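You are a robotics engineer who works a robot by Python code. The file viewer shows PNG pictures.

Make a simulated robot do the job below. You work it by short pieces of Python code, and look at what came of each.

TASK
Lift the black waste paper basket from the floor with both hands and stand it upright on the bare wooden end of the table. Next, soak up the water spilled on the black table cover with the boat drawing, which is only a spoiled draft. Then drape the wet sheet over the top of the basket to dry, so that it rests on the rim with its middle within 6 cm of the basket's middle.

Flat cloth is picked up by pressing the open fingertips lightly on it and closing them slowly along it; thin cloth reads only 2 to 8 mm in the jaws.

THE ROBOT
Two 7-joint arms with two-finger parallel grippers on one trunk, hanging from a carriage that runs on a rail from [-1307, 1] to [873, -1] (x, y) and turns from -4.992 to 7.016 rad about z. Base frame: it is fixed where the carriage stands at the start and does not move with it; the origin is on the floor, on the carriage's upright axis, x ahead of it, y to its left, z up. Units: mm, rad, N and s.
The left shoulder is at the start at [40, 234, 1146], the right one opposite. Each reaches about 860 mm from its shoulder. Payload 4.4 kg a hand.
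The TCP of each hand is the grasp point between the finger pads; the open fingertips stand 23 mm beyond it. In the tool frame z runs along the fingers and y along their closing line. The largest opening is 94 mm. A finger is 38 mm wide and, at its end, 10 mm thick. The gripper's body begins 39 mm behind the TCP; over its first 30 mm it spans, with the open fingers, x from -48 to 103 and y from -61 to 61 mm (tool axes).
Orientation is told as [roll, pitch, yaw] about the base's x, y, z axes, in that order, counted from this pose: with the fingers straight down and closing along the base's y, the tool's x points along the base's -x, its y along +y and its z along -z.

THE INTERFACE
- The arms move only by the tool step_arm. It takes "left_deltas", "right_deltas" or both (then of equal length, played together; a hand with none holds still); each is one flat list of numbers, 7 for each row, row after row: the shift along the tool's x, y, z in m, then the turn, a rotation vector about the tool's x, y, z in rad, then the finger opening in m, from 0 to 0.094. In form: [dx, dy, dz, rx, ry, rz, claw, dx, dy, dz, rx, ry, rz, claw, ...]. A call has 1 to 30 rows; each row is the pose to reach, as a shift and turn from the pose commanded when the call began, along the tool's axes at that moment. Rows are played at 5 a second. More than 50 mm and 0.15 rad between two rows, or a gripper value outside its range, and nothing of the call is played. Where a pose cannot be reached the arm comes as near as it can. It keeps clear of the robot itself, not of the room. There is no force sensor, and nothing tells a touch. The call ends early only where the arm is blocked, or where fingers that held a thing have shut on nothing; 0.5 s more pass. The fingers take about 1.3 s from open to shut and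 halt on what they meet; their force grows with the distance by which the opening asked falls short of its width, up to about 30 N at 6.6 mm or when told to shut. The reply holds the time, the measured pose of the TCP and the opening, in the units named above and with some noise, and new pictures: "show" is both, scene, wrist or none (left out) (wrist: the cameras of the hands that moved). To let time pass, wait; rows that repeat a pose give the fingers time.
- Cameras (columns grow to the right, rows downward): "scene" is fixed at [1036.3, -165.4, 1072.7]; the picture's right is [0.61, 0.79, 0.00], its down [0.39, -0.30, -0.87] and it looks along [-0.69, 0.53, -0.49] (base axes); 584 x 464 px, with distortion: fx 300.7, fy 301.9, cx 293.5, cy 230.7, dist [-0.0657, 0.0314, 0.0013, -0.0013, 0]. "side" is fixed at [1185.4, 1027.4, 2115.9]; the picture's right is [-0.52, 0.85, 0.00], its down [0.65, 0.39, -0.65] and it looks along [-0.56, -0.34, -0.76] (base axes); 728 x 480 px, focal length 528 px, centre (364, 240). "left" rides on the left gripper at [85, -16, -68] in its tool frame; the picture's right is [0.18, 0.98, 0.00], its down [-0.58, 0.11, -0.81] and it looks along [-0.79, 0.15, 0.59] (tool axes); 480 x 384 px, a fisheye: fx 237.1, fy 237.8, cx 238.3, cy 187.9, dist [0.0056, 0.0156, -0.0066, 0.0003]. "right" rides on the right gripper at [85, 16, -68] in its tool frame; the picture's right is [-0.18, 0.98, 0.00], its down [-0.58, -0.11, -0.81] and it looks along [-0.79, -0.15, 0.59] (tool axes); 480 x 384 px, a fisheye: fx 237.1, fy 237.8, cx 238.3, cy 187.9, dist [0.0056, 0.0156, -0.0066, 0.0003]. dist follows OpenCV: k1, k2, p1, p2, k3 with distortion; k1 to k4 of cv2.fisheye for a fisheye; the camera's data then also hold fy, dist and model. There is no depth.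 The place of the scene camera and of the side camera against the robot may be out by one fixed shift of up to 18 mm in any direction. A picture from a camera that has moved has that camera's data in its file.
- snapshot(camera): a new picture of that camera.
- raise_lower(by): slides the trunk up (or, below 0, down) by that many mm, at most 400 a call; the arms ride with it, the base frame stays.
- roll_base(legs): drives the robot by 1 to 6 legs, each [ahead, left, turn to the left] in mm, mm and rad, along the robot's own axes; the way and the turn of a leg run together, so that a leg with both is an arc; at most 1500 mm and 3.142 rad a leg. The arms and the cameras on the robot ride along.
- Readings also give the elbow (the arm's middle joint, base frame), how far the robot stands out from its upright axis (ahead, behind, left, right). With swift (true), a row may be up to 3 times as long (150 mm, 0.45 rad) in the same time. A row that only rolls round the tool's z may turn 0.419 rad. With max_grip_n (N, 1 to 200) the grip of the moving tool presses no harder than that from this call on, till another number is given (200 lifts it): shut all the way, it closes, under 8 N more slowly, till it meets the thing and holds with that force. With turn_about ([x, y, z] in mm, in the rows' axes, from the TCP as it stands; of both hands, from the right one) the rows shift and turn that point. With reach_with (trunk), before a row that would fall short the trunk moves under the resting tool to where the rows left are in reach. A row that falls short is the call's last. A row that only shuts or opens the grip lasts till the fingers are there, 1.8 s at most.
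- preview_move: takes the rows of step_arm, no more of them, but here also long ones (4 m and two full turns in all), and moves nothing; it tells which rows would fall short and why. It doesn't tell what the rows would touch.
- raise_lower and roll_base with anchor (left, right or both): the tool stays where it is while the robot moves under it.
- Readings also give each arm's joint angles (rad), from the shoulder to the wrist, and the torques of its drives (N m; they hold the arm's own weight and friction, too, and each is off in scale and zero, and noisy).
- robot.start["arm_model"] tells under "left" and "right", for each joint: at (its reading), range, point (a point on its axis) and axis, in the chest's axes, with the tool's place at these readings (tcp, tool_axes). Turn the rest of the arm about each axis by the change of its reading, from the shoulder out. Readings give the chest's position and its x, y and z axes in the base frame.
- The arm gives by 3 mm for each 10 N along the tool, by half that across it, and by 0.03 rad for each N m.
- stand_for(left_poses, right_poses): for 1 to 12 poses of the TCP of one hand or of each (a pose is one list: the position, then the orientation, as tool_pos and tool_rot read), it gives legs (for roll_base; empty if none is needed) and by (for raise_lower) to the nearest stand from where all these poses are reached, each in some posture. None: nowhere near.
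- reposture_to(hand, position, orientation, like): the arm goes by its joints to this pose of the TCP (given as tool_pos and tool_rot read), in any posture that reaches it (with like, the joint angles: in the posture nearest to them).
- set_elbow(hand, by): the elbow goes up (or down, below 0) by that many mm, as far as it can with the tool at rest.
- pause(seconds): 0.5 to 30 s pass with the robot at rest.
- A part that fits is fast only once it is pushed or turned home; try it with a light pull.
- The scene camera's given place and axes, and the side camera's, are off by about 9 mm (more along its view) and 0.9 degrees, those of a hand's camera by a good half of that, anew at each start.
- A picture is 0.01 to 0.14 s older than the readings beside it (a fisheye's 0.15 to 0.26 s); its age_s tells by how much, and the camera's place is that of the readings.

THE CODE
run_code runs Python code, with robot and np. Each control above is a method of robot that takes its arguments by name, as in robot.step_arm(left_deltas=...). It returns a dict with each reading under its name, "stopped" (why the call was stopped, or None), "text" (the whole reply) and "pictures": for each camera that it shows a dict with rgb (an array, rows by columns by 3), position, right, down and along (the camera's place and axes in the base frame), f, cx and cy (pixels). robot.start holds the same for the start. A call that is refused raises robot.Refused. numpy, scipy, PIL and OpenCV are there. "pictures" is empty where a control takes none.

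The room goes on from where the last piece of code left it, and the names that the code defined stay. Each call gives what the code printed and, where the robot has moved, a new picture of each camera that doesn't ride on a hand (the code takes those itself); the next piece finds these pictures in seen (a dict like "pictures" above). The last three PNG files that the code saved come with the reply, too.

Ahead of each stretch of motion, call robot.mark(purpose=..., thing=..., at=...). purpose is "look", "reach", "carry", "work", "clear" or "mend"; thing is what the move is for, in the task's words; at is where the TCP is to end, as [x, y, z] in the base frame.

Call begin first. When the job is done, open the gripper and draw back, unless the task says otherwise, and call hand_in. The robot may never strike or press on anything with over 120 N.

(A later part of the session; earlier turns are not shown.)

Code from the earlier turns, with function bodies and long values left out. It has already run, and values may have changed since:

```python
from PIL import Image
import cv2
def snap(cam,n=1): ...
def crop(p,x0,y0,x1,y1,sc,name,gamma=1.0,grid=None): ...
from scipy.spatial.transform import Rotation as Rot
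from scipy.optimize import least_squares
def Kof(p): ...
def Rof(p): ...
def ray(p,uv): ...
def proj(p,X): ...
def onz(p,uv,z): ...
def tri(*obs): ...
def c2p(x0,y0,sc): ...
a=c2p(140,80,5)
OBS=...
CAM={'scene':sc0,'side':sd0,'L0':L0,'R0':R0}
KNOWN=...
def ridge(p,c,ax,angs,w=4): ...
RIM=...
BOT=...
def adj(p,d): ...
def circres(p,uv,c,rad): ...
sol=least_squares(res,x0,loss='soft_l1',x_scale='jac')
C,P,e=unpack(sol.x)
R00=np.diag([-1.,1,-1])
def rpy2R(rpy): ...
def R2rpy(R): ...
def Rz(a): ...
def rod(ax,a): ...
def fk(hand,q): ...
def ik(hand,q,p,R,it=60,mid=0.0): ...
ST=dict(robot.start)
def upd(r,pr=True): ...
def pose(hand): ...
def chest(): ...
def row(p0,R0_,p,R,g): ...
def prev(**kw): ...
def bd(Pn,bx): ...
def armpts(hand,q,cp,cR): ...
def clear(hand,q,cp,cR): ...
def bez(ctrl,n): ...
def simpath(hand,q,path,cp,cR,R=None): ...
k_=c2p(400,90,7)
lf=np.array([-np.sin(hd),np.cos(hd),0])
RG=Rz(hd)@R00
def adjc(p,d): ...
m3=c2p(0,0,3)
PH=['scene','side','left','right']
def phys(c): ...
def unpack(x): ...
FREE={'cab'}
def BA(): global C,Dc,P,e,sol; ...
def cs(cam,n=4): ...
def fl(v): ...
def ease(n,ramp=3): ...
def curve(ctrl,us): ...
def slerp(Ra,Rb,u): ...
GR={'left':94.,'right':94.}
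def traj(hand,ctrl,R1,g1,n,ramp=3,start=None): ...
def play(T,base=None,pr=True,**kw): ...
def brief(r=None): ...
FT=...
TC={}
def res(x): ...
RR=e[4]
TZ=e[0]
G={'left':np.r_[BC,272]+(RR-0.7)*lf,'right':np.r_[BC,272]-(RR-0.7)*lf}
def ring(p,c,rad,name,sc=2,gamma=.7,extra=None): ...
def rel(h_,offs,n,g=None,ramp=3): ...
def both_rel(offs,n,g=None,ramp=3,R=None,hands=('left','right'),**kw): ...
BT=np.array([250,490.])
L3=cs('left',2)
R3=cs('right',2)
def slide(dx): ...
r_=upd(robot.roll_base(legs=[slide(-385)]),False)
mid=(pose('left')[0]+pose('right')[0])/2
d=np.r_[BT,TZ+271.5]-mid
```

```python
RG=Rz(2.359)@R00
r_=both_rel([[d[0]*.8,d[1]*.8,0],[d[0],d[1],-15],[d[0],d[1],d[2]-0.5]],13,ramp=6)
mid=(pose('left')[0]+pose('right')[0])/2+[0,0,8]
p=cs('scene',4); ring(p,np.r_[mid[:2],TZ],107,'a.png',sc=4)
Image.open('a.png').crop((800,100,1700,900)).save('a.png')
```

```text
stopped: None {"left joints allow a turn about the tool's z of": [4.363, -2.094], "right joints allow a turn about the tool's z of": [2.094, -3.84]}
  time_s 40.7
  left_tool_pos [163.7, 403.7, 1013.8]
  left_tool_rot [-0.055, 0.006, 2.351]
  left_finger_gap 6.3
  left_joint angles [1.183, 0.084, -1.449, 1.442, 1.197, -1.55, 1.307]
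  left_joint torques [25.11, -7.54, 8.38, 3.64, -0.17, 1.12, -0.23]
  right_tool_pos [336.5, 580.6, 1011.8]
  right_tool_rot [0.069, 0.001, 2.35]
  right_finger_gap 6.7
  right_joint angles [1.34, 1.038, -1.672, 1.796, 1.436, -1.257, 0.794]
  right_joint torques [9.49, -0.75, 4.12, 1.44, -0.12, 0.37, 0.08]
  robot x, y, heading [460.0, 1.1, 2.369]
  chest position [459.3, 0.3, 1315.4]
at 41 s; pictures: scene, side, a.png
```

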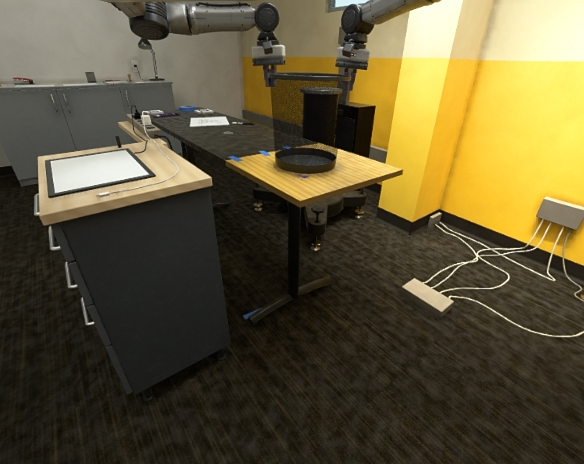

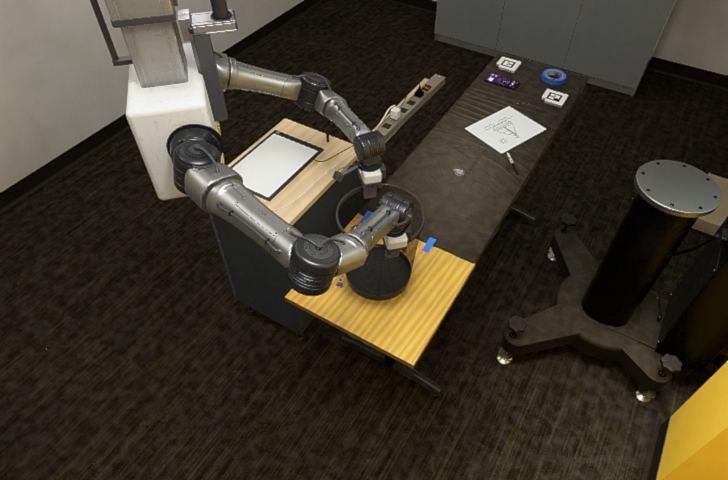

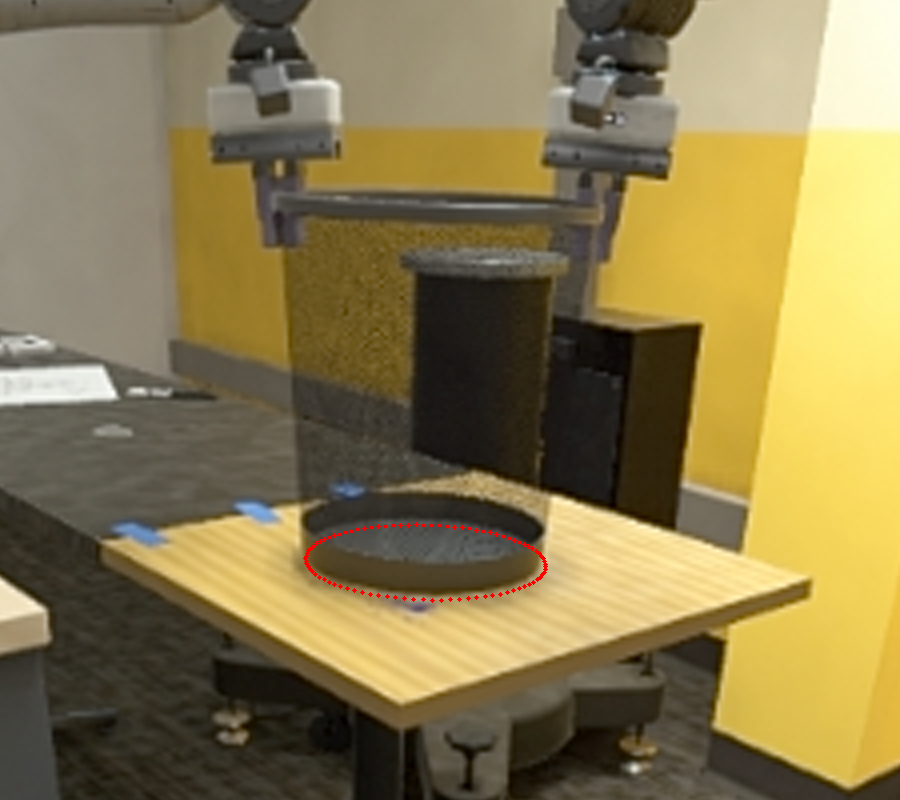

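```python
p_=cs('left',3); ring(p_,mid,RR,'a.png')
GRIP_AT={h_:pose(h_) for h_ in G}; scG=snap('scene',6); sdG=snap('side',6)
robot.mark(purpose='clear',thing='black waste paper basket',at=fl(pose('left')[0]+[0,0,80]))
T={};base={}
for h_ in G:
    p0=pose(h_)[0]; base[h_]=(p0,RG)
    T[h_]=[(p0+[0,0,z],RG,g) for z,g in [(5,20),(6,36),(6,50),(8,56),(22,62),(48,66),(74,66),(88,66)]]
r_=play(T,base)
sc2=snap('scene',6); sd2=snap('side',6); L4=snap('left',4); R4=snap('right',4)
crop(L4,0,0,480,260,3,'b.png',0.7,20);crop(R4,0,0,480,260,3,'c.png',0.7,20)
```

```text
stopped: None {"left joints allow a turn about the tool's z of": [4.363, -1.745], "right joints allow a turn about the tool's z of": [2.094, -3.84]}
  time_s 43.2
  left_tool_pos [162.4, 401.1, 1098.6]
  left_tool_rot [-0.051, 0.006, 2.35]
  left_finger_gap 66.2
  left_joint angles [1.286, 0.089, -1.358, 1.517, 1.292, -1.689, 1.354]
  left_joint torques [29.17, -1.97, 10.17, 1.51, -0.17, -0.07, -0.32]
  right_tool_pos [338.2, 579.4, 1089.9]
  right_tool_rot [0.043, -0.003, 2.353]
  right_finger_gap 65.5
  right_joint angles [1.478, 1.073, -1.632, 1.869, 1.513, -1.415, 0.819]
  right_joint torques [15.65, 0.52, 9.91, 0.79, 0.26, -0.11, 0.02]
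  robot x, y, heading [460.0, 1.1, 2.368]
  chest position [459.4, -0.8, 1315.4]
at 43 s; pictures: scene, side, a.png, b.png, c.png
```

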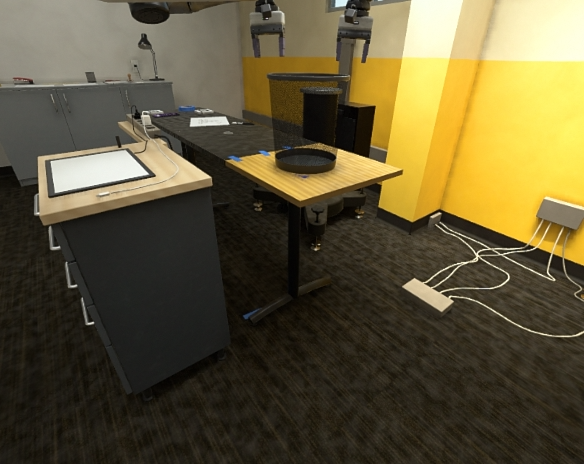

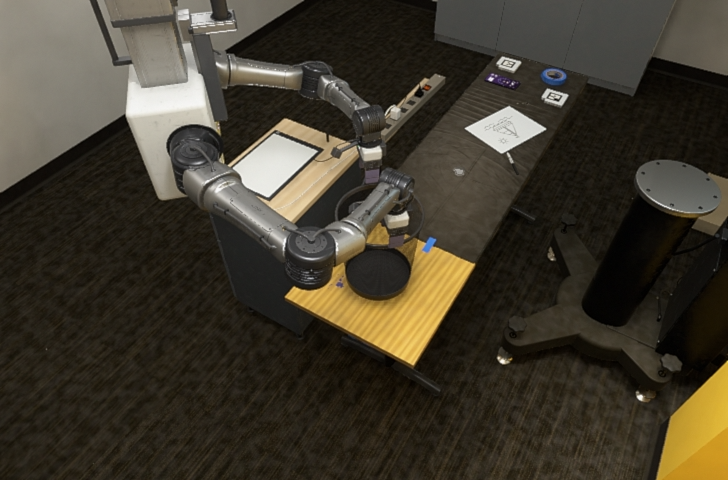

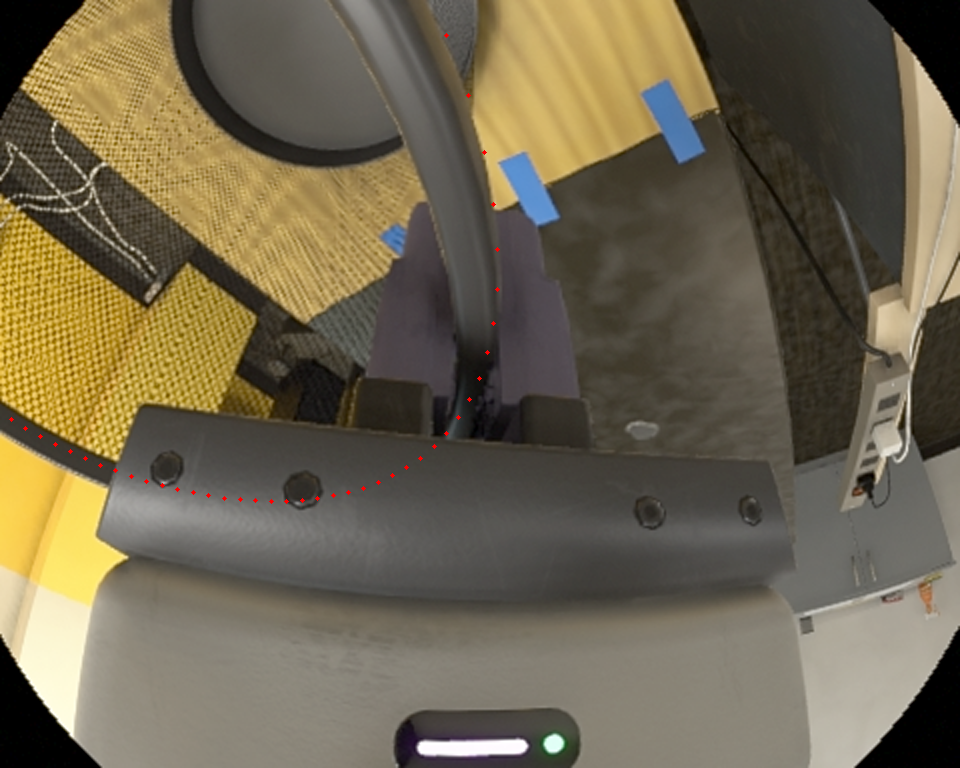

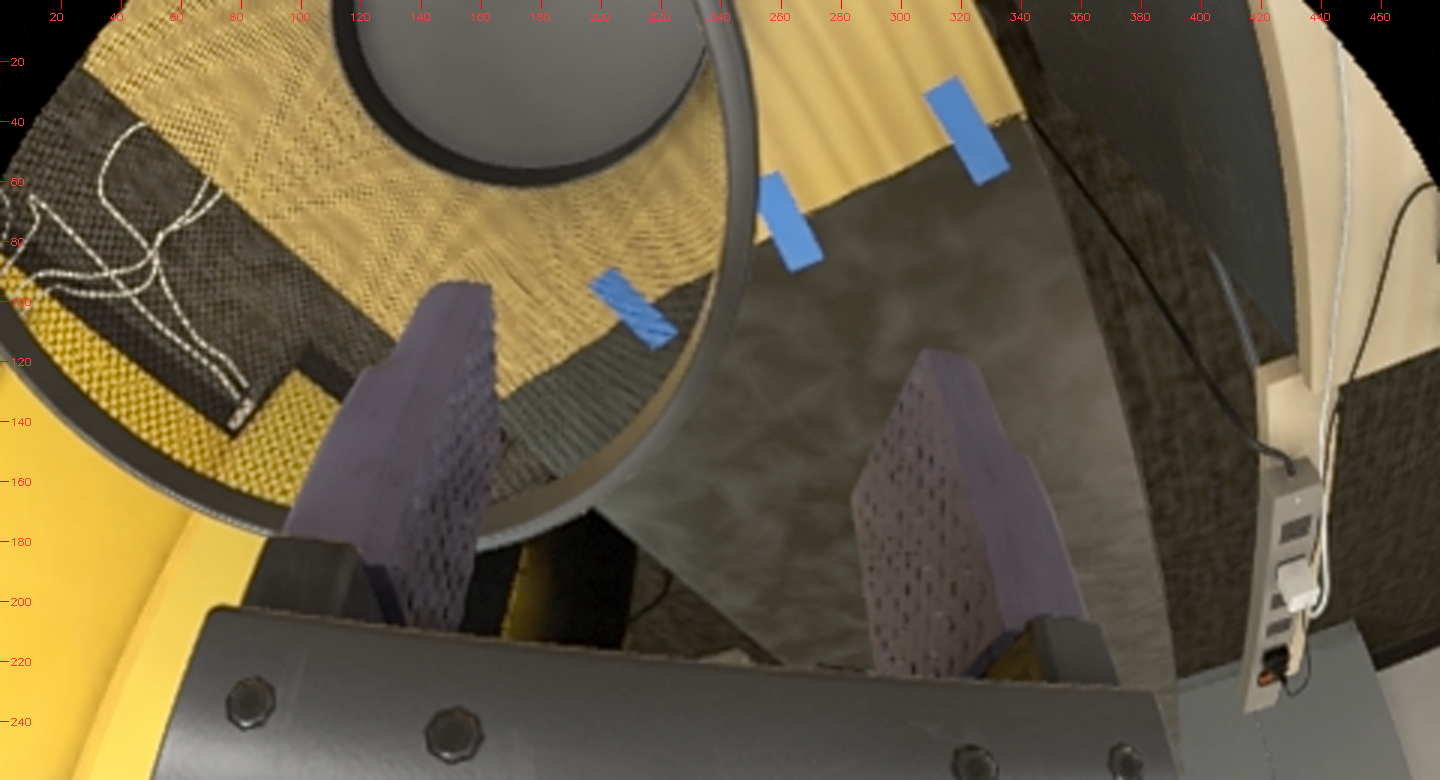

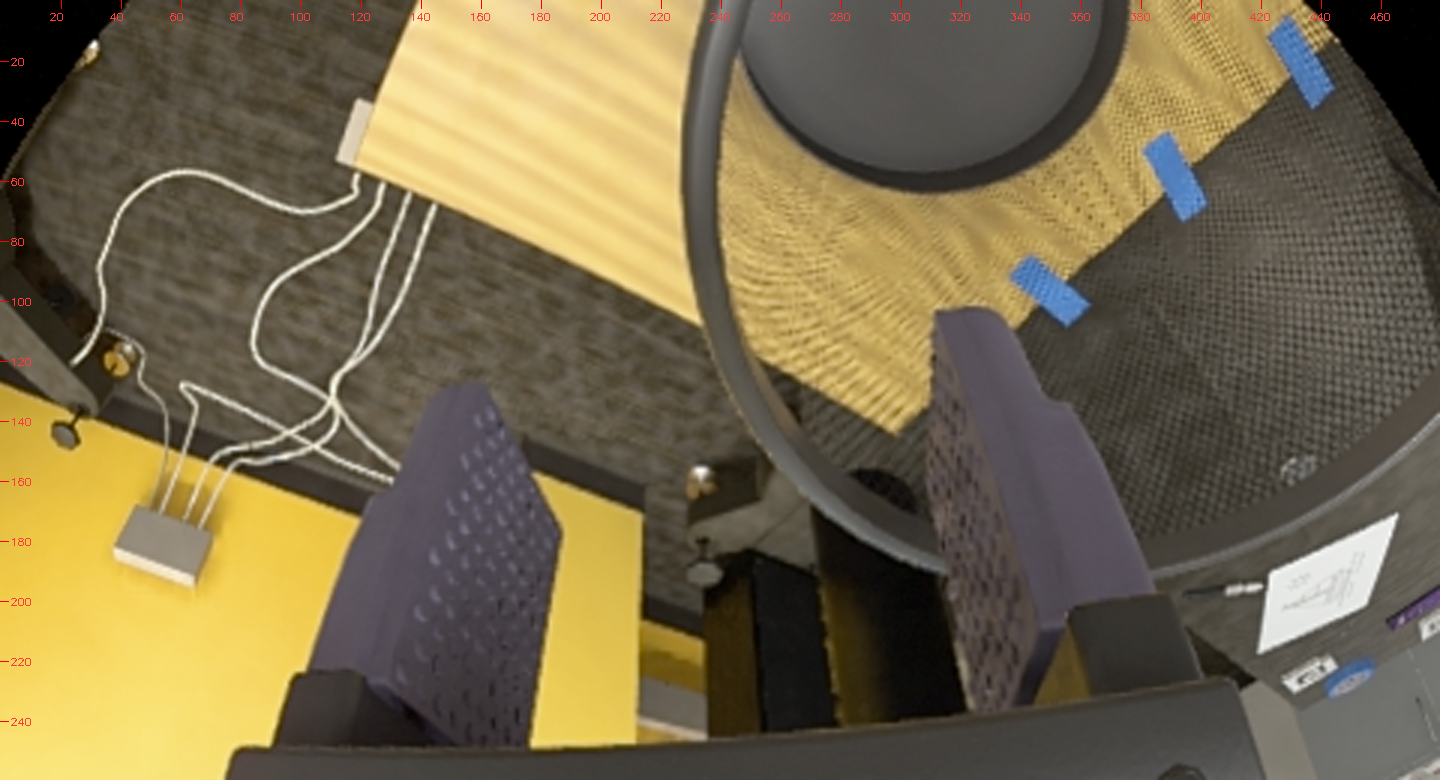

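```python
CAM.update(L4=L4,R4=R4)
OBS['t1']={'L4':m3(967,130),'R4':m3(1301,62),'scene':a(475,392)}
OBS['t2'].update(L4=m3(785,221),R4=m3(1176,177)); OBS['t3'].update(L4=m3(634,309),R4=m3(1049,291))
OBS['C']['L4']=m3(1027,113); OBS['B']['R4']=m3(355,171); OBS['D']['R4']=m3(897,434)
OBS['p1']['R4']=m3(1398,513); OBS['p2']['R4']=m3(1270,571); OBS['p3']['R4']=m3(1258,654); OBS['p4']['R4']=m3(1366,604); OBS['mk']['R4']=m3(1181,594)
OBS['pud']={'R4':m3(1298,468),'side':k_(415,575),'scene':a(441,264)}
RIM2={'L4':np.array([m3(*q) for q in [(722,20),(738,100),(741,200),(733,290),(700,380),(650,447),(590,495),(520,528),(230,505),(130,440),(50,355)]]),
'R4':np.array([m3(*q) for q in [(723,20),(705,100),(700,200),(715,300),(755,400),(810,470),(880,528),(1200,553),(1300,510),(1400,428)]])}
def res(x):
    Dc,C,P,e=unpack(x); R=[]
    for c,d in Dc.items():
        fx=c in('scene','side'); R+=list(d[:3]/(np.array([11,11,25]) if fx else np.array([3.5,3.5,12])))+list(d[3:]/(0.011 if fx else 0.006))
    for k,o in OBS.items():
        for c,uv in o.items(): R+=list((proj(C[c],P[k])[0]-uv)/(0.5 if c[0]=='s' else 0.7))
        if k not in FREE: R.append((P[k][2]-e[0]-(4 if k=='mk' else 0))/1.5)
    for c,uv,X in KNOWN: R+=list((proj(C[c],X)[0]-uv)/0.9)
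    for c,uv in RIM.items(): R+=list(circres(C[c],uv,e[1:4],e[4])/(0.8 if c[0]=='s' else 2))
    for c,uv in BOT.items(): R+=list(circres(C[c],uv,np.array([e[1],e[2],2]),e[5])/0.8)
    for c,uv in RIM2.items(): R+=list(circres(C[c],uv,np.array([e[6],e[7],e[0]+e[3]]),e[4])/(0.8 if c[0]=='s' else 2))
    T_={h_:adjc(TC[h_],Dc[h_]) for h_ in TC}
    R+=list(np.concatenate([(proj(T_[h_],X_)[0]-uv)/2.5 for h_,uv,X_ in FT]))
    return np.array(R)
def BA():
    global Dc,C,P,e,sol
    x0=np.r_[np.zeros(24),np.concatenate([tri(*[(CAM[c],uv) for c,uv in o.items()])[0] for o in OBS.values()]),740,548,290,278,127,108,250,492]
    sol=least_squares(res,x0,loss='soft_l1',x_scale='jac'); Dc,C,P,e=unpack(sol.x)
    cov=np.linalg.inv(sol.jac.T@sol.jac); print(sol.cost,len(sol.fun),np.abs(sol.fun).max())
    for c,d in Dc.items(): print(c,d[:3],np.degrees(d[3:]))
    print({k:P[k].round(1).tolist() for k in P}); print(e, np.sqrt(np.diag(cov))[-8:])
BA()
print([np.linalg.norm(P[i]-P[j]).round(1) for i,j in [('p1','p2'),('p2','p3'),('p3','p4'),('p4','p1')]])
for k,o in OBS.items(): print(k,{c:(proj(C[c],P[k])[0]-uv).round(1).tolist() for c,uv in o.items()})
```

```text
48.82242643988016 346 2.227948459574779
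scene [ -6.345  12.764 -16.662] [-0.928  0.291 -0.922]
side [-16.201  -2.719  -1.338] [ 0.918  0.107 -0.17 ]
left [3.058 3.972 6.696] [-0.512 -0.091  0.018]
right [-1.215 -2.157 14.126] [ 0.189 -0.417 -0.112]
{'A': [480.5, 281.5, 736.2], 'B': [478.7, 748.4, 735.1], 'C': [35.5, 280.5, 736.1], 'D': [33.4, 748.4, 735.7], 'stain': [348.2, 404.8, 737.4], 't2': [39.7, 450.6, 736.0], 't3': [39.3, 576.0, 736.0], 'cab': [280.9, 122.5, 775.5], 'p1': [-643.9, 402.4, 735.9], 'p2': [-566.5, 604.5, 735.1], 'p3': [-824.7, 708.7, 736.5], 'p4': [-907.1, 506.0, 736.3], 'mk': [-471.2, 708.6, 740.4], 't1': [40.6, 319.9, 736.2], 'pud': [-372.5, 501.6, 735.9]}
[736.111 547.758 288.196 280.915 127.293 107.125 243.143 494.167] [0.959 0.862 0.838 1.168 0.372 1.275 1.422 1.275]
[np.float64(216.4), np.float64(278.5), np.float64(218.7), np.float64(282.9)]
A {'scene': [-0.4, 0.0], 'side': [-0.1, -0.2], 'L0': [0.6, 0.1], 'R0': [-0.6, 0.2], 'R1': [-0.0, 1.6], 'L1': [-0.4, -0.5]}
B {'scene': [-0.0, -0.4], 'side': [0.1, -0.2], 'L0': [0.3, -0.7], 'L1': [-0.5, 0.1], 'R4': [-0.7, -0.5]}
C {'scene': [-0.5, 0.1], 'side': [0.1, -0.1], 'L1': [-0.3, 0.2], 'L4': [-0.2, -0.1]}
D {'scene': [-0.4, -0.2], 'side': [-0.3, 0.2], 'R1': [-1.4, -0.3], 'R4': [0.2, 1.3]}
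stain {'scene': [0.2, 0.3], 'side': [-0.3, 0.2], 'L0': [0.4, 0.1], 'R1': [0.4, -0.1], 'L1': [0.7, 0.2]}
t2 {'scene': [0.0, -0.1], 'side': [-0.3, 0.3], 'R1': [-0.3, -0.4], 'L4': [-0.0, 0.3], 'R4': [0.4, 0.2]}
t3 {'scene': [0.2, -0.0], 'side': [-0.1, 0.3], 'R1': [-0.4, -0.2], 'L4': [0.0, 0.0], 'R4': [0.9, 0.4]}
cab {'scene': [-0.0, 0.1], 'side': [-0.6, -1.0], 'R1': [-0.9, 0.2], 'L1': [0.1, 0.1]}
p1 {'scene': [0.1, -0.3], 'side': [0.2, -0.0], 'R4': [0.3, -0.6]}
p2 {'scene': [0.4, -0.3], 'side': [-0.2, -0.2], 'R4': [0.1, 0.2]}
p3 {'scene': [-0.2, 0.1], 'side': [0.1, 0.1], 'R4': [-0.2, -0.2]}
p4 {'scene': [-0.2, 0.1], 'side': [0.1, 0.2], 'R4': [0.1, 0.2]}
mk {'scene': [0.0, 0.2], 'side': [0.1, 0.3], 'R4': [1.4, 0.2]}
t1 {'L4': [-0.2, 0.2], 'R4': [0.4, -0.2], 'scene': [0.1, 0.2]}
pud {'R4': [-0.0, -0.2], 'side': [-0.1, -0.7], 'scene': [0.5, 0.1]}
at 43 s; pictures: none, as the robot has not moved
```

```python
TZ=e[0]; B2=np.array([e[6],e[7],e[0]+e[3]])
p=adjc(sc2,Dc['scene']); ring(p,np.r_[B2[:2],TZ],107,'a.png',sc=4); A_=np.array(Image.open('a.png')); ring(p,B2,RR,'a.png',sc=4); B_=np.array(Image.open('a.png'))
A_[:450]=B_[:450]; Image.fromarray(A_).crop((900,200,1600,800)).save('a.png')
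PC=np.mean([P[k] for k in('p1','p2','p3','p4')],0); U=(P['p1']+P['p2']-P['p3']-P['p4']); U[2]=0; U/=np.linalg.norm(U); yaw=np.arctan2(U[1],U[0])+np.pi/2; print(PC,np.degrees(yaw))
for X,H,cz in((-620,90,1185),(-680,82,1200),(-720,75,1230)):
  print(X,H,cz)
  for h_,s_ in(('left',-1),('right',1)):
    cR=Rz(np.radians(H)); cp=np.array([X,0,cz]); q=np.array(ST[h_+'_joint angles']); p0=cp+cR@fk(h_,q)[0]
    pin=PC+s_*105*U+[0,0,23]; Rp=Rz(yaw)@R00
    q,er,w=simpath(h_,q,bez([p0,pin+[0,0,100],pin],30),cp,cR,Rp); print(h_,'pinch',q,er)
    U2=Rz(np.radians(H))@[0,-1,0]; pu=P['pud']+s_*90*U2+[0,0,23]; R2_=cR@R00
    q,er,w=simpath(h_,q,bez([pin,(pin+pu)/2+[0,0,150],pu],30),cp,cR,R2_); print(h_,'puddle',q,er)
    q,er,w=simpath(h_,q,bez([pu,[pu[0],pu[1],1150-(1400-cz)]],30),cp,cR,R2_); print(h_,'lift',q,er)
```

```text
[-735.528  555.399  735.944] 68.27549657954494
-620 90 1185
left pinch [ 1.071  0.516 -1.466  1.197  1.213 -1.281  0.331] 0.1
left puddle [ 1.03  -0.228 -1.527  0.877  1.053 -1.367  1.148] 0.0
left lift [ 1.252 -0.147 -1.381  1.211  1.191 -1.671  1.309] 0.0
right pinch [ 1.174  0.146 -1.75   1.275  1.246 -1.244  1.599] 0.1
right puddle [ 1.219  0.897 -1.822  1.564  1.324 -1.052  0.762] 0.0
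right lift [ 1.5    1.04  -1.727  1.818  1.481 -1.369  0.79 ] 0.0
-680 82 1200
left pinch [ 1.026  0.596 -1.467  1.297  1.184 -1.256  0.5  ] 0.1
left puddle [ 1.038 -0.3   -1.501  0.615  1.082 -1.292  0.967] 0.1
left lift [ 1.279 -0.153 -1.373  1.079  1.201 -1.641  1.191] 0.1
right pinch [ 1.15   0.1   -1.756  1.204  1.24  -1.224  1.441] 0.1
right puddle [ 1.187  0.786 -1.78   1.386  1.366 -1.056  0.683] 0.0
right lift [ 1.484  0.942 -1.695  1.68   1.498 -1.383  0.748] 0.0
-720 75 1230
left pinch [ 0.966  0.655 -1.473  1.318  1.16  -1.193  0.602] 0.1
left puddle [ 1.046 -0.401 -1.572  0.244  1.235 -1.149  0.717] 6.6
left lift [ 1.358 -0.113 -1.477  0.998  1.33  -1.554  1.104] 6.6
right pinch [ 1.098  0.001 -1.764  1.034  1.236 -1.181  1.263] 0.0
right puddle [ 1.133  0.63  -1.74   1.16   1.391 -1.045  0.609] 0.0
right lift [ 1.469  0.823 -1.664  1.549  1.504 -1.402  0.735] 0.1
at 43 s; pictures: a.png
```

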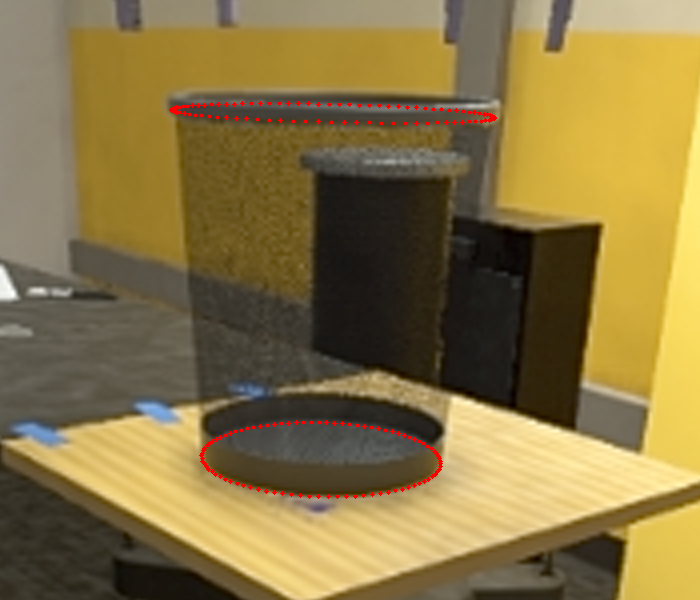

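```python
robot.mark(purpose='reach',thing='boat drawing',at=fl(PC-105*U+[0,0,23]))
x_,y_,h0=ST['robot x, y, heading']
r_=upd(robot.roll_base(legs=[slide(-600-x_),[0,0,float(np.pi/2-h0)]]),False); print(r_['stopped'])
if not r_['stopped']:
    r_=upd(robot.raise_lower(by=-120),False)
brief(r_)
L5=snap('left',4); R5=snap('right',4); sc3=snap('scene',8); sd3=snap('side',8)
crop(L5,0,0,480,260,3,'b.png',0.9,20);crop(R5,0,0,480,260,3,'c.png',0.9,20)
```

```text
None
stopped: None {}
  time_s 53.0
  left_tool_pos [-524.3, 496.8, 979.1]
  left_tool_rot [-0.048, 0.005, 1.565]
  left_finger_gap 66.2
  left_joint angles [1.281, 0.089, -1.356, 1.517, 1.286, -1.689, 1.354]
  left_joint torques [28.52, -1.7, 9.45, 1.85, -0.31, 0.04, -0.29]
  right_tool_pos [-273.3, 498.2, 971.3]
  right_tool_rot [0.04, 0.0, 1.568]
  right_finger_gap 65.5
  right_joint angles [1.47, 1.07, -1.623, 1.866, 1.511, -1.417, 0.817]
  right_joint torques [15.24, 1.24, 9.24, 0.83, 0.15, 0.05, 0.09]
  robot x, y, heading [-597.3, -3.1, 1.585]
  chest position [-597.7, 1.5, 1196.4]
at 53 s; pictures: scene, side, b.png, c.png
```

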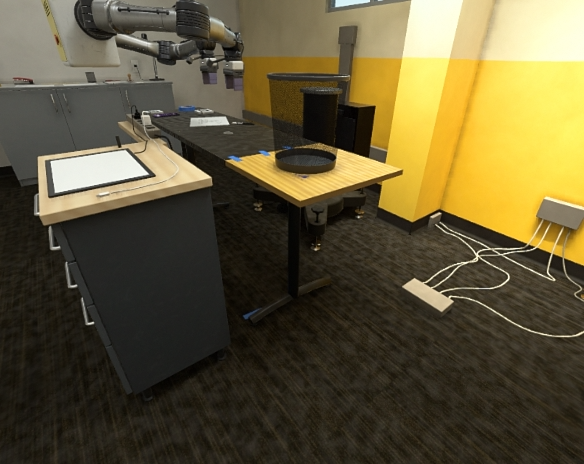

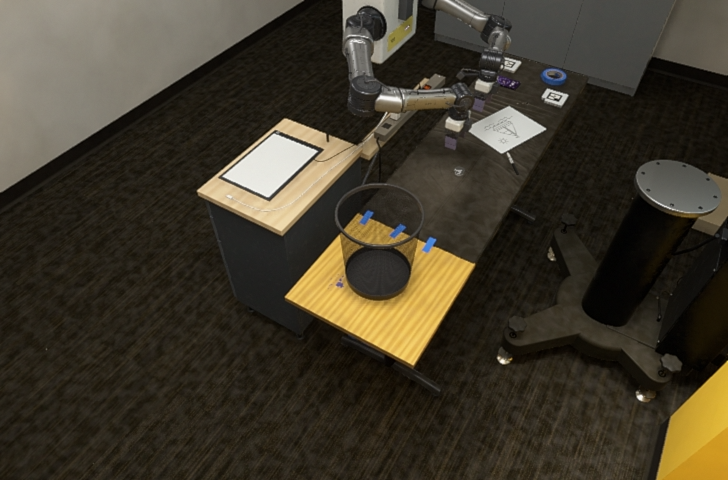

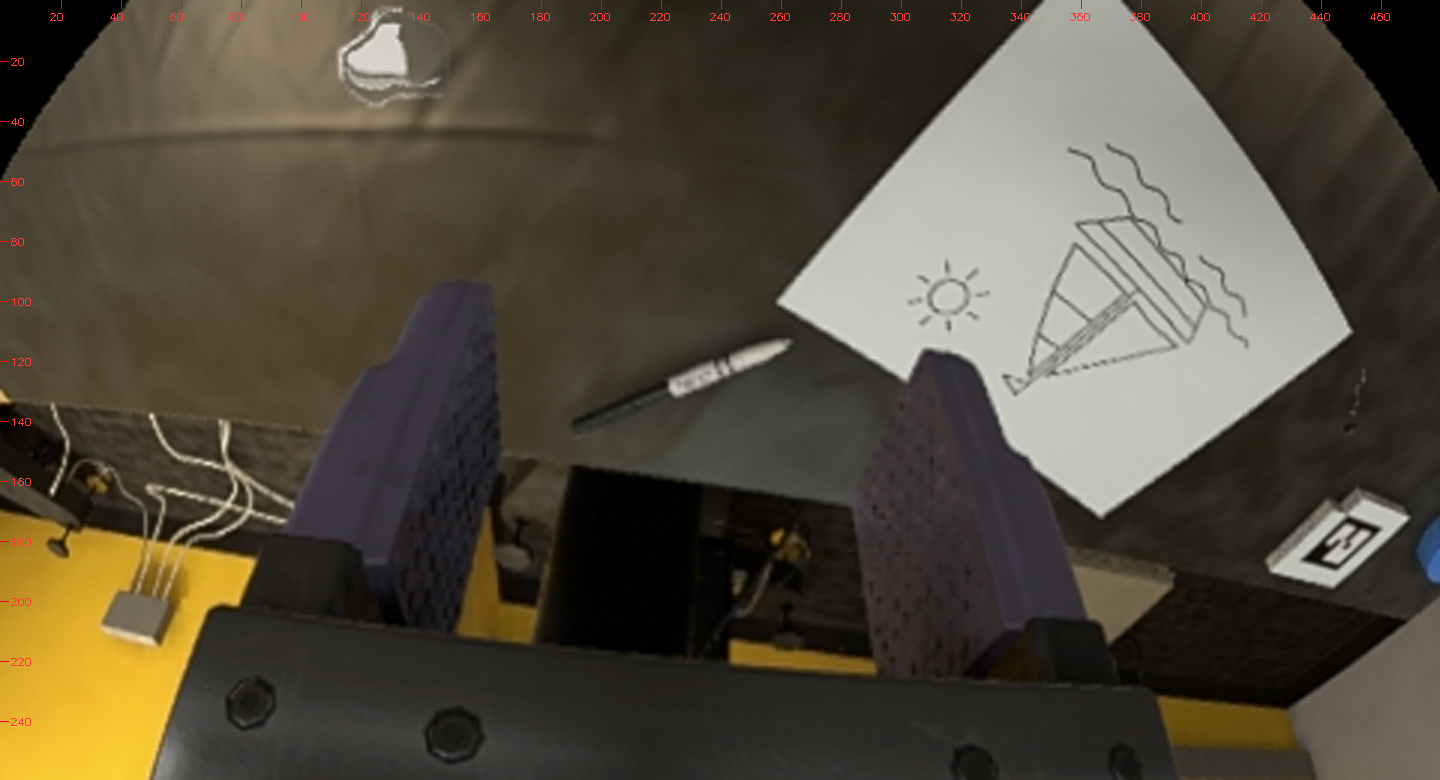

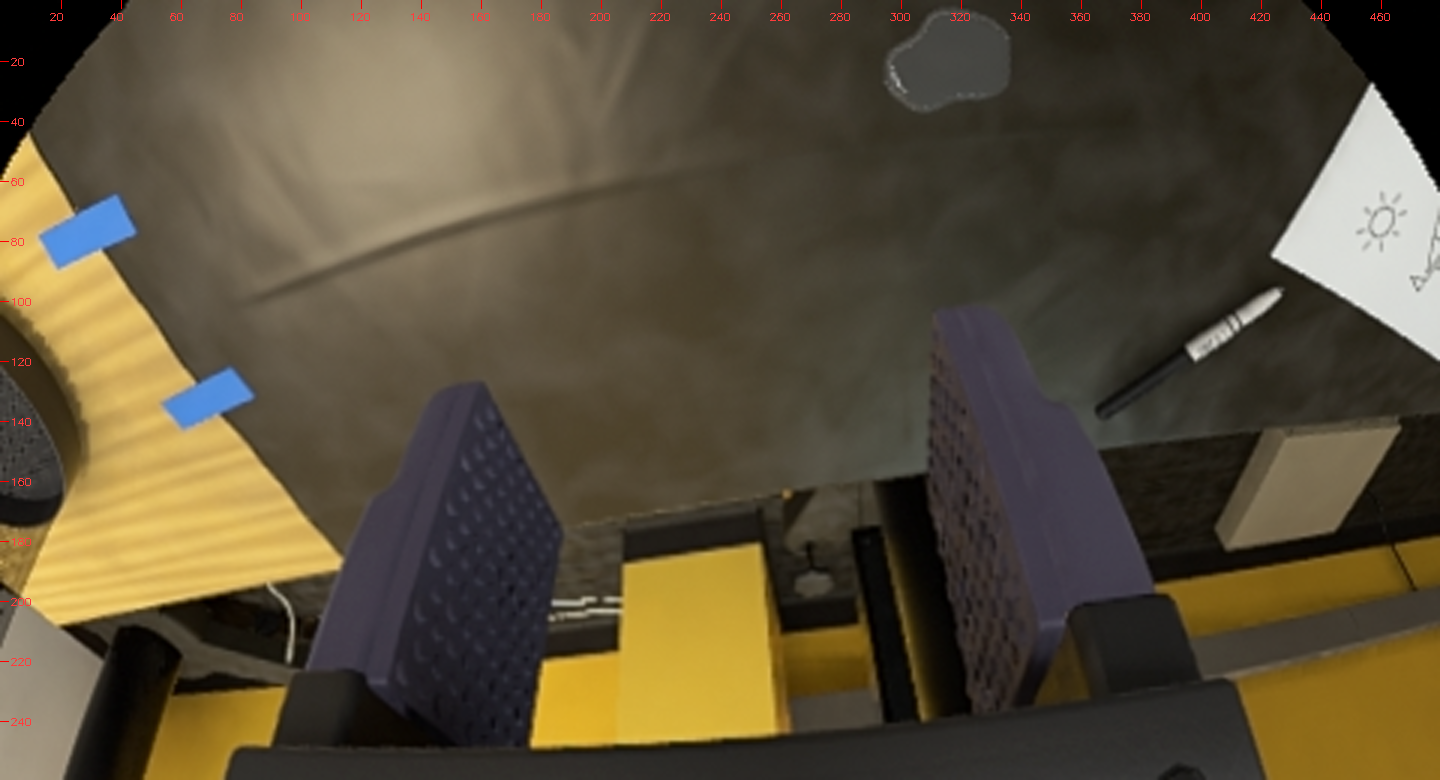

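```python
CAM.update(L5=L5,R5=R5)
OBS['p2'].update(L5=m3(776,302),R5=m3(1270,256)); OBS['p3']['L5']=m3(1101,518); OBS['p4']['L5']=m3(1353,332)
OBS['sun']={'L5':m3(948,296),'R5':m3(1382,221),'side':k_(722,356)}
OBS['t2']['R5']=m3(88,232); OBS['t3']['R5']=m3(208,398); OBS['mk'].update(L5=m3(572,428),R5=m3(1097,413))
OBS['pud'].update(L5=m3(394,60),R5=m3(950,59))
BA()
print([np.linalg.norm(P[i]-P[j]).round(1) for i,j in [('p1','p2'),('p2','p3'),('p3','p4'),('p4','p1')]])
for k in('p1','p2','p3','p4','sun','t2','t3','pud'): print(k,{c:(proj(C[c],P[k])[0]-uv).round(1).tolist() for c,uv in OBS[k].items()})
print(onz(C['R5'],[m3(885,68),m3(1011,55),m3(950,8),m3(925,111)],e[0]))
crop(sc3,255,60,365,185,9,'a.png',0.7,10); crop(sd3,325,175,435,305,9,'b.png',0.7,10)
```

```text
57.30235834878644 373 2.177188078280709
scene [ -6.691  14.041 -17.212] [-0.848  0.328 -0.888]
side [-19.351  -1.167  -4.2  ] [ 0.971  0.223 -0.144]
left [3.485 3.656 7.157] [-0.621 -0.191  0.103]
right [-1.412 -2.482 13.92 ] [ 0.087 -0.476 -0.064]
{'A': [480.8, 281.4, 736.5], 'B': [479.5, 748.7, 735.4], 'C': [34.9, 281.3, 736.8], 'D': [33.6, 749.6, 736.5], 'stain': [348.6, 405.1, 737.9], 't2': [39.2, 451.7, 736.4], 't3': [39.3, 576.7, 736.8], 'cab': [280.6, 122.9, 775.5], 'p1': [-645.8, 404.1, 736.7], 'p2': [-566.3, 607.3, 737.0], 'p3': [-829.9, 711.2, 737.2], 'p4': [-910.8, 507.0, 737.0], 'mk': [-468.9, 710.8, 742.7], 't1': [40.2, 320.6, 736.8], 'pud': [-374.8, 502.9, 737.3], 'sun': [-649.5, 580.5, 737.9]}
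[737.008 547.535 288.484 280.472 127.494 107.214 243.491 493.844] [0.859 0.85  0.819 1.163 0.355 1.267 1.372 1.234]
[np.float64(218.2), np.float64(283.3), np.float64(219.6), np.float64(284.2)]
p1 {'scene': [0.1, -0.3], 'side': [0.1, -0.0], 'R4': [0.4, -0.4]}
p2 {'scene': [0.6, -0.4], 'side': [-0.1, -0.1], 'R4': [-0.0, 0.5], 'L5': [0.3, 0.2], 'R5': [-0.5, -0.6]}
p3 {'scene': [-0.4, 0.2], 'side': [0.3, -0.2], 'R4': [0.0, -0.1], 'L5': [-0.3, -0.2]}
p4 {'scene': [-0.4, 0.2], 'side': [-0.1, 0.1], 'R4': [0.4, 0.2], 'L5': [-0.2, 0.3]}
sun {'L5': [0.1, 0.3], 'R5': [-0.3, -0.6], 'side': [0.1, 0.1]}
t2 {'scene': [0.1, -0.1], 'side': [-0.2, 0.3], 'R1': [-0.2, -0.4], 'L4': [-0.3, 0.4], 'R4': [0.5, 0.5], 'R5': [-0.3, -0.3]}
t3 {'scene': [0.1, -0.1], 'side': [-0.2, 0.3], 'R1': [-0.2, -0.3], 'L4': [-0.2, 0.0], 'R4': [1.1, 0.5], 'R5': [0.0, -0.1]}
pud {'R4': [0.3, 0.3], 'side': [-0.0, -1.0], 'scene': [0.4, -0.0], 'L5': [0.8, -0.4], 'R5': [-1.0, 0.4]}
[[-348.91   504.294  737.008]
 [-402.796  501.888  737.008]
 [-377.402  480.585  737.008]
 [-364.404  525.013  737.008]]
at 53 s; pictures: a.png, b.png
```

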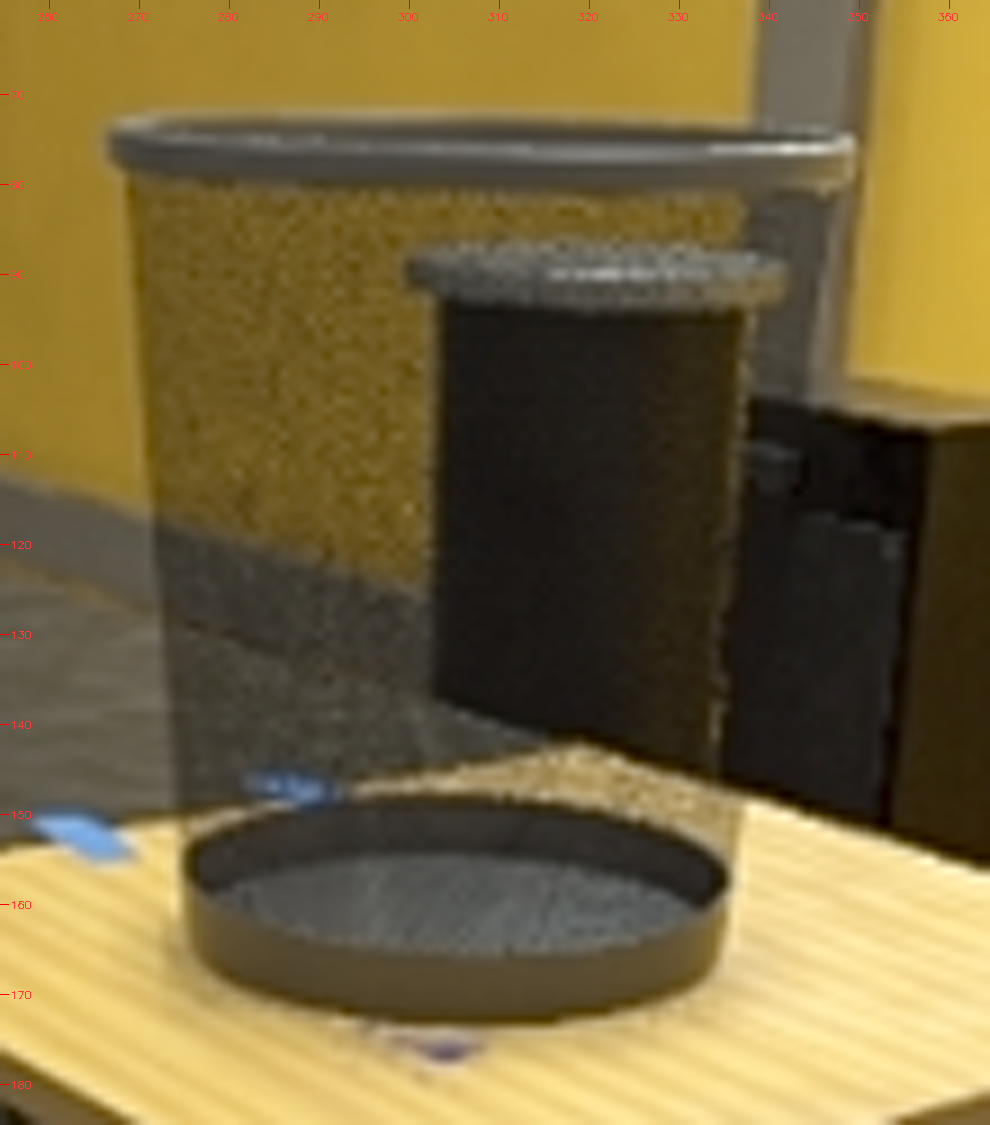

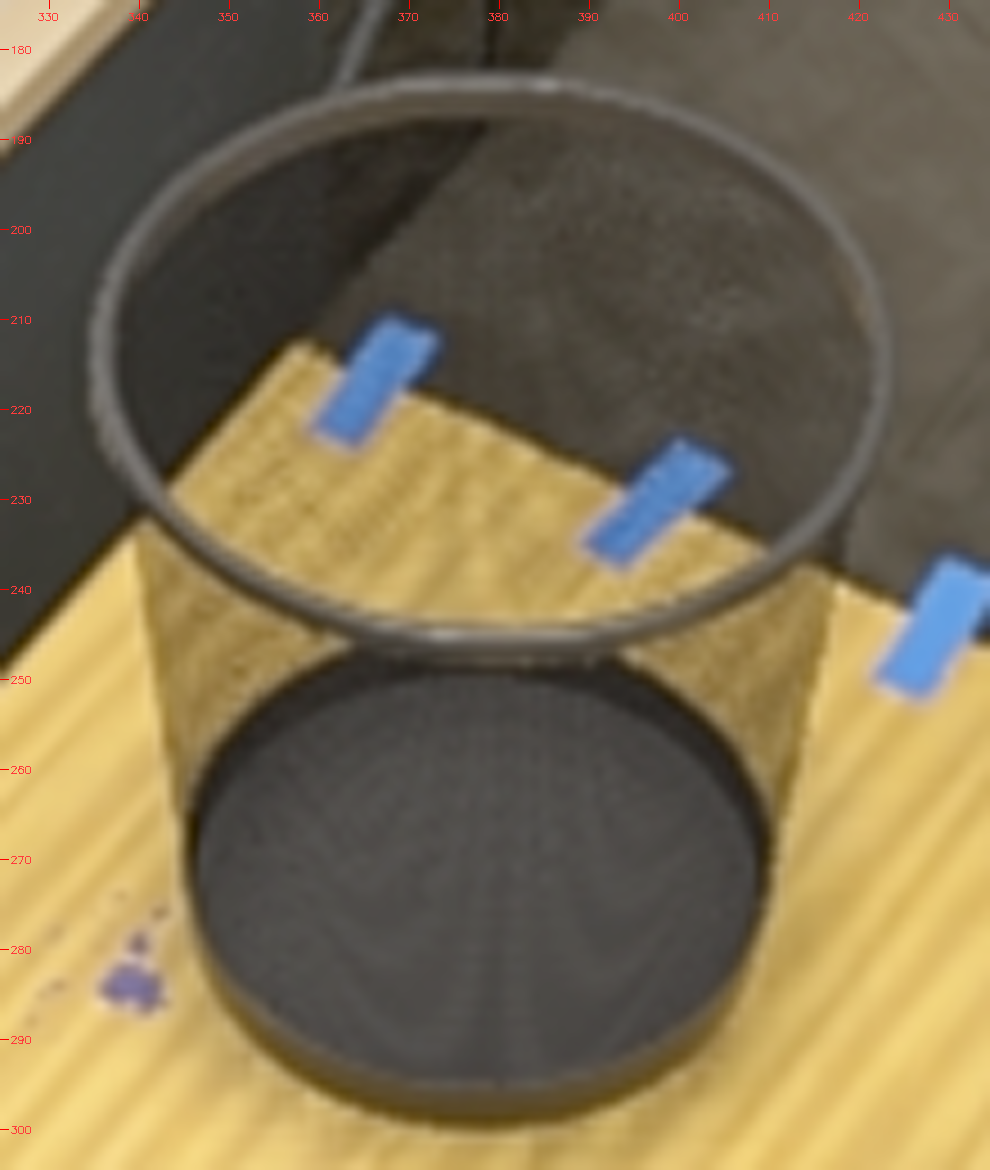

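```python
s9=c2p(325,175,9); c9=c2p(255,60,9)
RIM2['side']=np.array([s9(*q) for q in [(490,95),(340,113),(215,170),(130,255),(102,360),(130,470),(215,565),(340,625),(490,647),(640,628),(770,570),(855,480),(881,370),(850,255),(760,165),(640,112)]])
OBS['t1']['side']=s9(376,382)
def adjc(p,d):
    q=dict(p); R0_=Rof(p); R=R0_@Rot.from_rotvec(d[3:6]).as_matrix()
    q['position']=np.array(p['position'])+R0_@d[:3]; q['right'],q['down'],q['along']=R.T
    if len(d)>6: q['fy']=p.get('fy',p['f'])*(1+d[6]); q['f']=p['f']*(1+d[6]); q['cx']=p['cx']+d[7]; q['cy']=p['cy']+d[8]
    return q
def unpack(x):
    Dc={c:x[9*i:9*i+9] for i,c in enumerate(PH)}
    C={c:adjc(p,Dc[phys(c)]) for c,p in CAM.items()}; n=36
    P={k:x[n+3*i:n+3*i+3] for i,k in enumerate(OBS)}; n+=3*len(OBS)
    return Dc,C,P,x[n:]
tt=np.linspace(0,2*np.pi,720)
def res(x):
    Dc,C,P,e=unpack(x); R=[]
    for c,d in Dc.items():
        fx=c in('scene','side'); R+=list(d[:3]/(np.array([11,11,25]) if fx else np.array([3.5,3.5,12])))+list(d[3:6]/(0.011 if fx else 0.006))+[d[6]/0.01,d[7]/1.5,d[8]/1.5]
    for k,o in OBS.items():
        for c,uv in o.items(): R+=list((proj(C[c],P[k])[0]-uv)/(0.5 if c[0]=='s' else 0.7))
        if k not in FREE: R.append((P[k][2]-e[0]-(5 if k=='mk' else 0))/1.0)
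    for c,uv,X in KNOWN: R+=list((proj(C[c],X)[0]-uv)/0.9)
    for c,uv in RIM.items(): R+=list(circres(C[c],uv,e[1:4]+[0,0,0 if c[1]=='2' else 5],e[4])/(0.8 if c[0]=='s' else 2))
    for c,uv in BOT.items(): R+=list(circres(C[c],uv,np.array([e[1],e[2],2]),e[5])/1.5)
    for c,uv in RIM2.items(): R+=list(circres(C[c],uv,e[6:9],e[4])/(0.8 if c[0]=='s' else 2))
    u=proj(C['scene'],e[6:9]+e[4]*np.c_[np.cos(tt),np.sin(tt),0*tt]); R+=[(u[:,1].mean()-c9(480,155)[1])/0.4,((u[:,0].min()+u[:,0].max())/2-c9(481,155)[0])/0.4]
    T_={h_:adjc(TC[h_],Dc[h_]) for h_ in TC}
    R+=list(np.concatenate([(proj(T_[h_],X_)[0]-uv)/2.5 for h_,uv,X_ in FT]))
    return np.array(R)
def BA():
    global Dc,C,P,e,sol
    x0=np.r_[np.zeros(36),np.concatenate([tri(*[(CAM[c],uv) for c,uv in o.items()])[0] for o in OBS.values()]),740,548,290,278,127,108,250,492,1020]
    sol=least_squares(res,x0,loss='soft_l1',x_scale='jac'); Dc,C,P,e=unpack(sol.x)
    cov=np.linalg.inv(sol.jac.T@sol.jac); print(sol.cost,len(sol.fun),np.abs(sol.fun).max())
    for c,d in Dc.items(): print(c,d[:3],np.degrees(d[3:6]),d[6:])
    print({k:P[k].round(1).tolist() for k in P}); print(e, np.sqrt(np.diag(cov))[-9:])
BA()
print([np.linalg.norm(P[i]-P[j]).round(1) for i,j in [('p1','p2'),('p2','p3'),('p3','p4'),('p4','p1')]])
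```

```text
56.14495194144433 405 2.973419274205409
scene [ -7.883  11.798 -10.754] [-0.824  0.375 -0.932] [-0.004 -0.034 -0.303]
side [-15.479   3.364   5.34 ] [ 1.139  0.109 -0.046] [-0.004  0.139  0.027]
left [3.475 3.47  6.985] [-0.345 -0.185  0.123] [-0.001  0.064 -1.47 ]
right [-0.992 -2.59  14.586] [ 0.003 -0.334 -0.045] [-0.004  0.909 -0.032]
{'A': [480.6, 281.3, 737.8], 'B': [479.4, 747.9, 737.4], 'C': [35.1, 281.1, 738.1], 'D': [34.6, 749.0, 738.0], 'stain': [348.4, 405.0, 738.7], 't2': [39.4, 451.3, 737.6], 't3': [39.7, 576.2, 738.0], 'cab': [281.0, 122.8, 776.5], 'p1': [-646.2, 403.5, 738.1], 'p2': [-566.1, 606.7, 738.2], 'p3': [-829.8, 710.9, 738.4], 'p4': [-911.2, 506.8, 738.3], 'mk': [-468.7, 710.3, 743.8], 't1': [40.2, 320.7, 738.0], 'pud': [-374.8, 502.5, 738.3], 'sun': [-649.5, 580.2, 738.6]}
[ 738.157  547.903  287.893  280.242  126.771  105.305  246.27   491.029 1021.564] [0.989 0.857 0.797 1.383 0.324 2.074 0.874 0.787 1.007]
[np.float64(218.4), np.float64(283.6), np.float64(219.7), np.float64(284.4)]
at 53 s; pictures: none, as the robot has not moved
```

```python
B2=e[6:9].copy(); TZ=739.5
PC=np.mean([P[k] for k in('p1','p2','p3','p4')],0); PC[2]=TZ; U=(P['p1']+P['p2']-P['p3']-P['p4']); U[2]=0; U/=np.linalg.norm(U); V=np.array([-U[1],U[0],0]); yaw=np.arctan2(U[1],U[0])+np.pi/2; RP=Rz(yaw)@R00; print(PC,np.degrees(yaw))
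SG={'left':-1,'right':1}
for s_ in (90,82,76,70,64):
    print(s_,prev(**{h_:[(PC+SG[h_]*105*U+[0,0,60],RP),(PC+SG[h_]*105*U+[0,0,23],RP),(PC+SG[h_]*s_*U+[0,0,23],RP)] for h_ in SG}))
```

```text
[-738.321  556.955  739.5  ] 68.57575418232535
90 every row is in reach
82 every row is in reach
76 every row is in reach
70 every row is in reach
64 every row is in reach
at 53 s; pictures: scene, side
```

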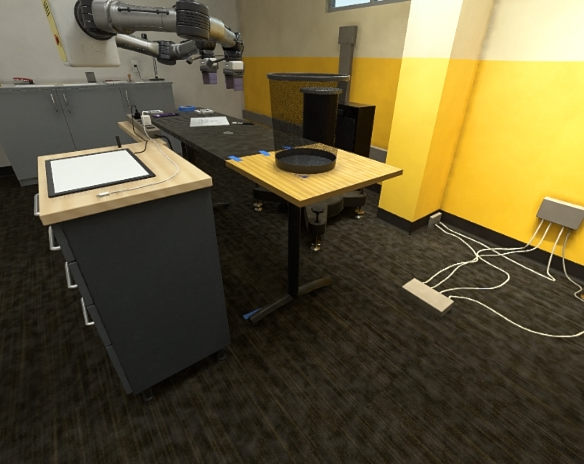

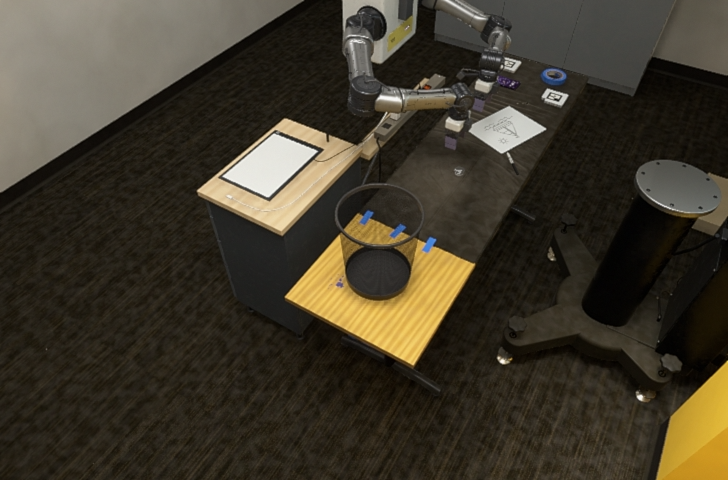

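```python
PIN={h_:PC+SG[h_]*104*U+[0,0,23] for h_ in SG}
robot.mark(purpose='reach',thing='boat drawing',at=fl(PIN['right']))
r_=play({h_:traj(h_,[PIN[h_]+[40,0,110],PIN[h_]+[0,0,18]],RP,52,15,ramp=4) for h_ in SG})
L6=snap('left',5); R6=snap('right',5)
def over(p,pts,name,sc=3,box=(0,0,480,260),gamma=1.0):
    a_=crop(p,*box,sc,name,gamma,20)
    for u in proj(p,pts): cv2.circle(a_,(int((u[0]-box[0]+.5)*sc),int((u[1]-box[1]+.5)*sc)),2,(255,0,0),-1)
    Image.fromarray(a_).save(name)
OUT=np.concatenate([np.linspace(P[i],P[j],25) for i,j in [('p1','p2'),('p2','p3'),('p3','p4'),('p4','p1')]])
over(adjc(L6,Dc['left']),OUT,'a.png');over(adjc(R6,Dc['right']),OUT,'b.png')
print(PIN)
```

```text
stopped: None {"left joints allow a turn about the tool's z of": [3.316, -2.793], "right joints allow a turn about the tool's z of": [1.396, -4.538]}
  time_s 56.7
  left_tool_pos [-833.4, 592.1, 779.5]
  left_tool_rot [0.002, 0.001, 1.198]
  left_finger_gap 52.7
  left_joint angles [1.072, 0.545, -1.44, 1.213, 1.211, -1.302, 0.3]
  left_joint torques [30.04, 3.94, 8.67, 2.01, -0.3, -0.14, -0.17]
  right_tool_pos [-642.1, 517.6, 779.5]
  right_tool_rot [0.003, 0.002, 1.201]
  right_finger_gap 51.9
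  right_joint angles [1.18, 0.105, -1.73, 1.244, 1.253, -1.265, 1.606]
  right_joint torques [21.21, -1.74, 8.36, 2.14, 0.17, -0.03, 0.07]
  robot x, y, heading [-597.3, -3.1, 1.585]
  chest position [-597.5, -0.3, 1196.8]
{'left': array([-835.134,  594.943,  762.5  ]), 'right': array([-641.507,  518.967,  762.5  ])}
at 57 s; pictures: scene, side, a.png, b.png
```

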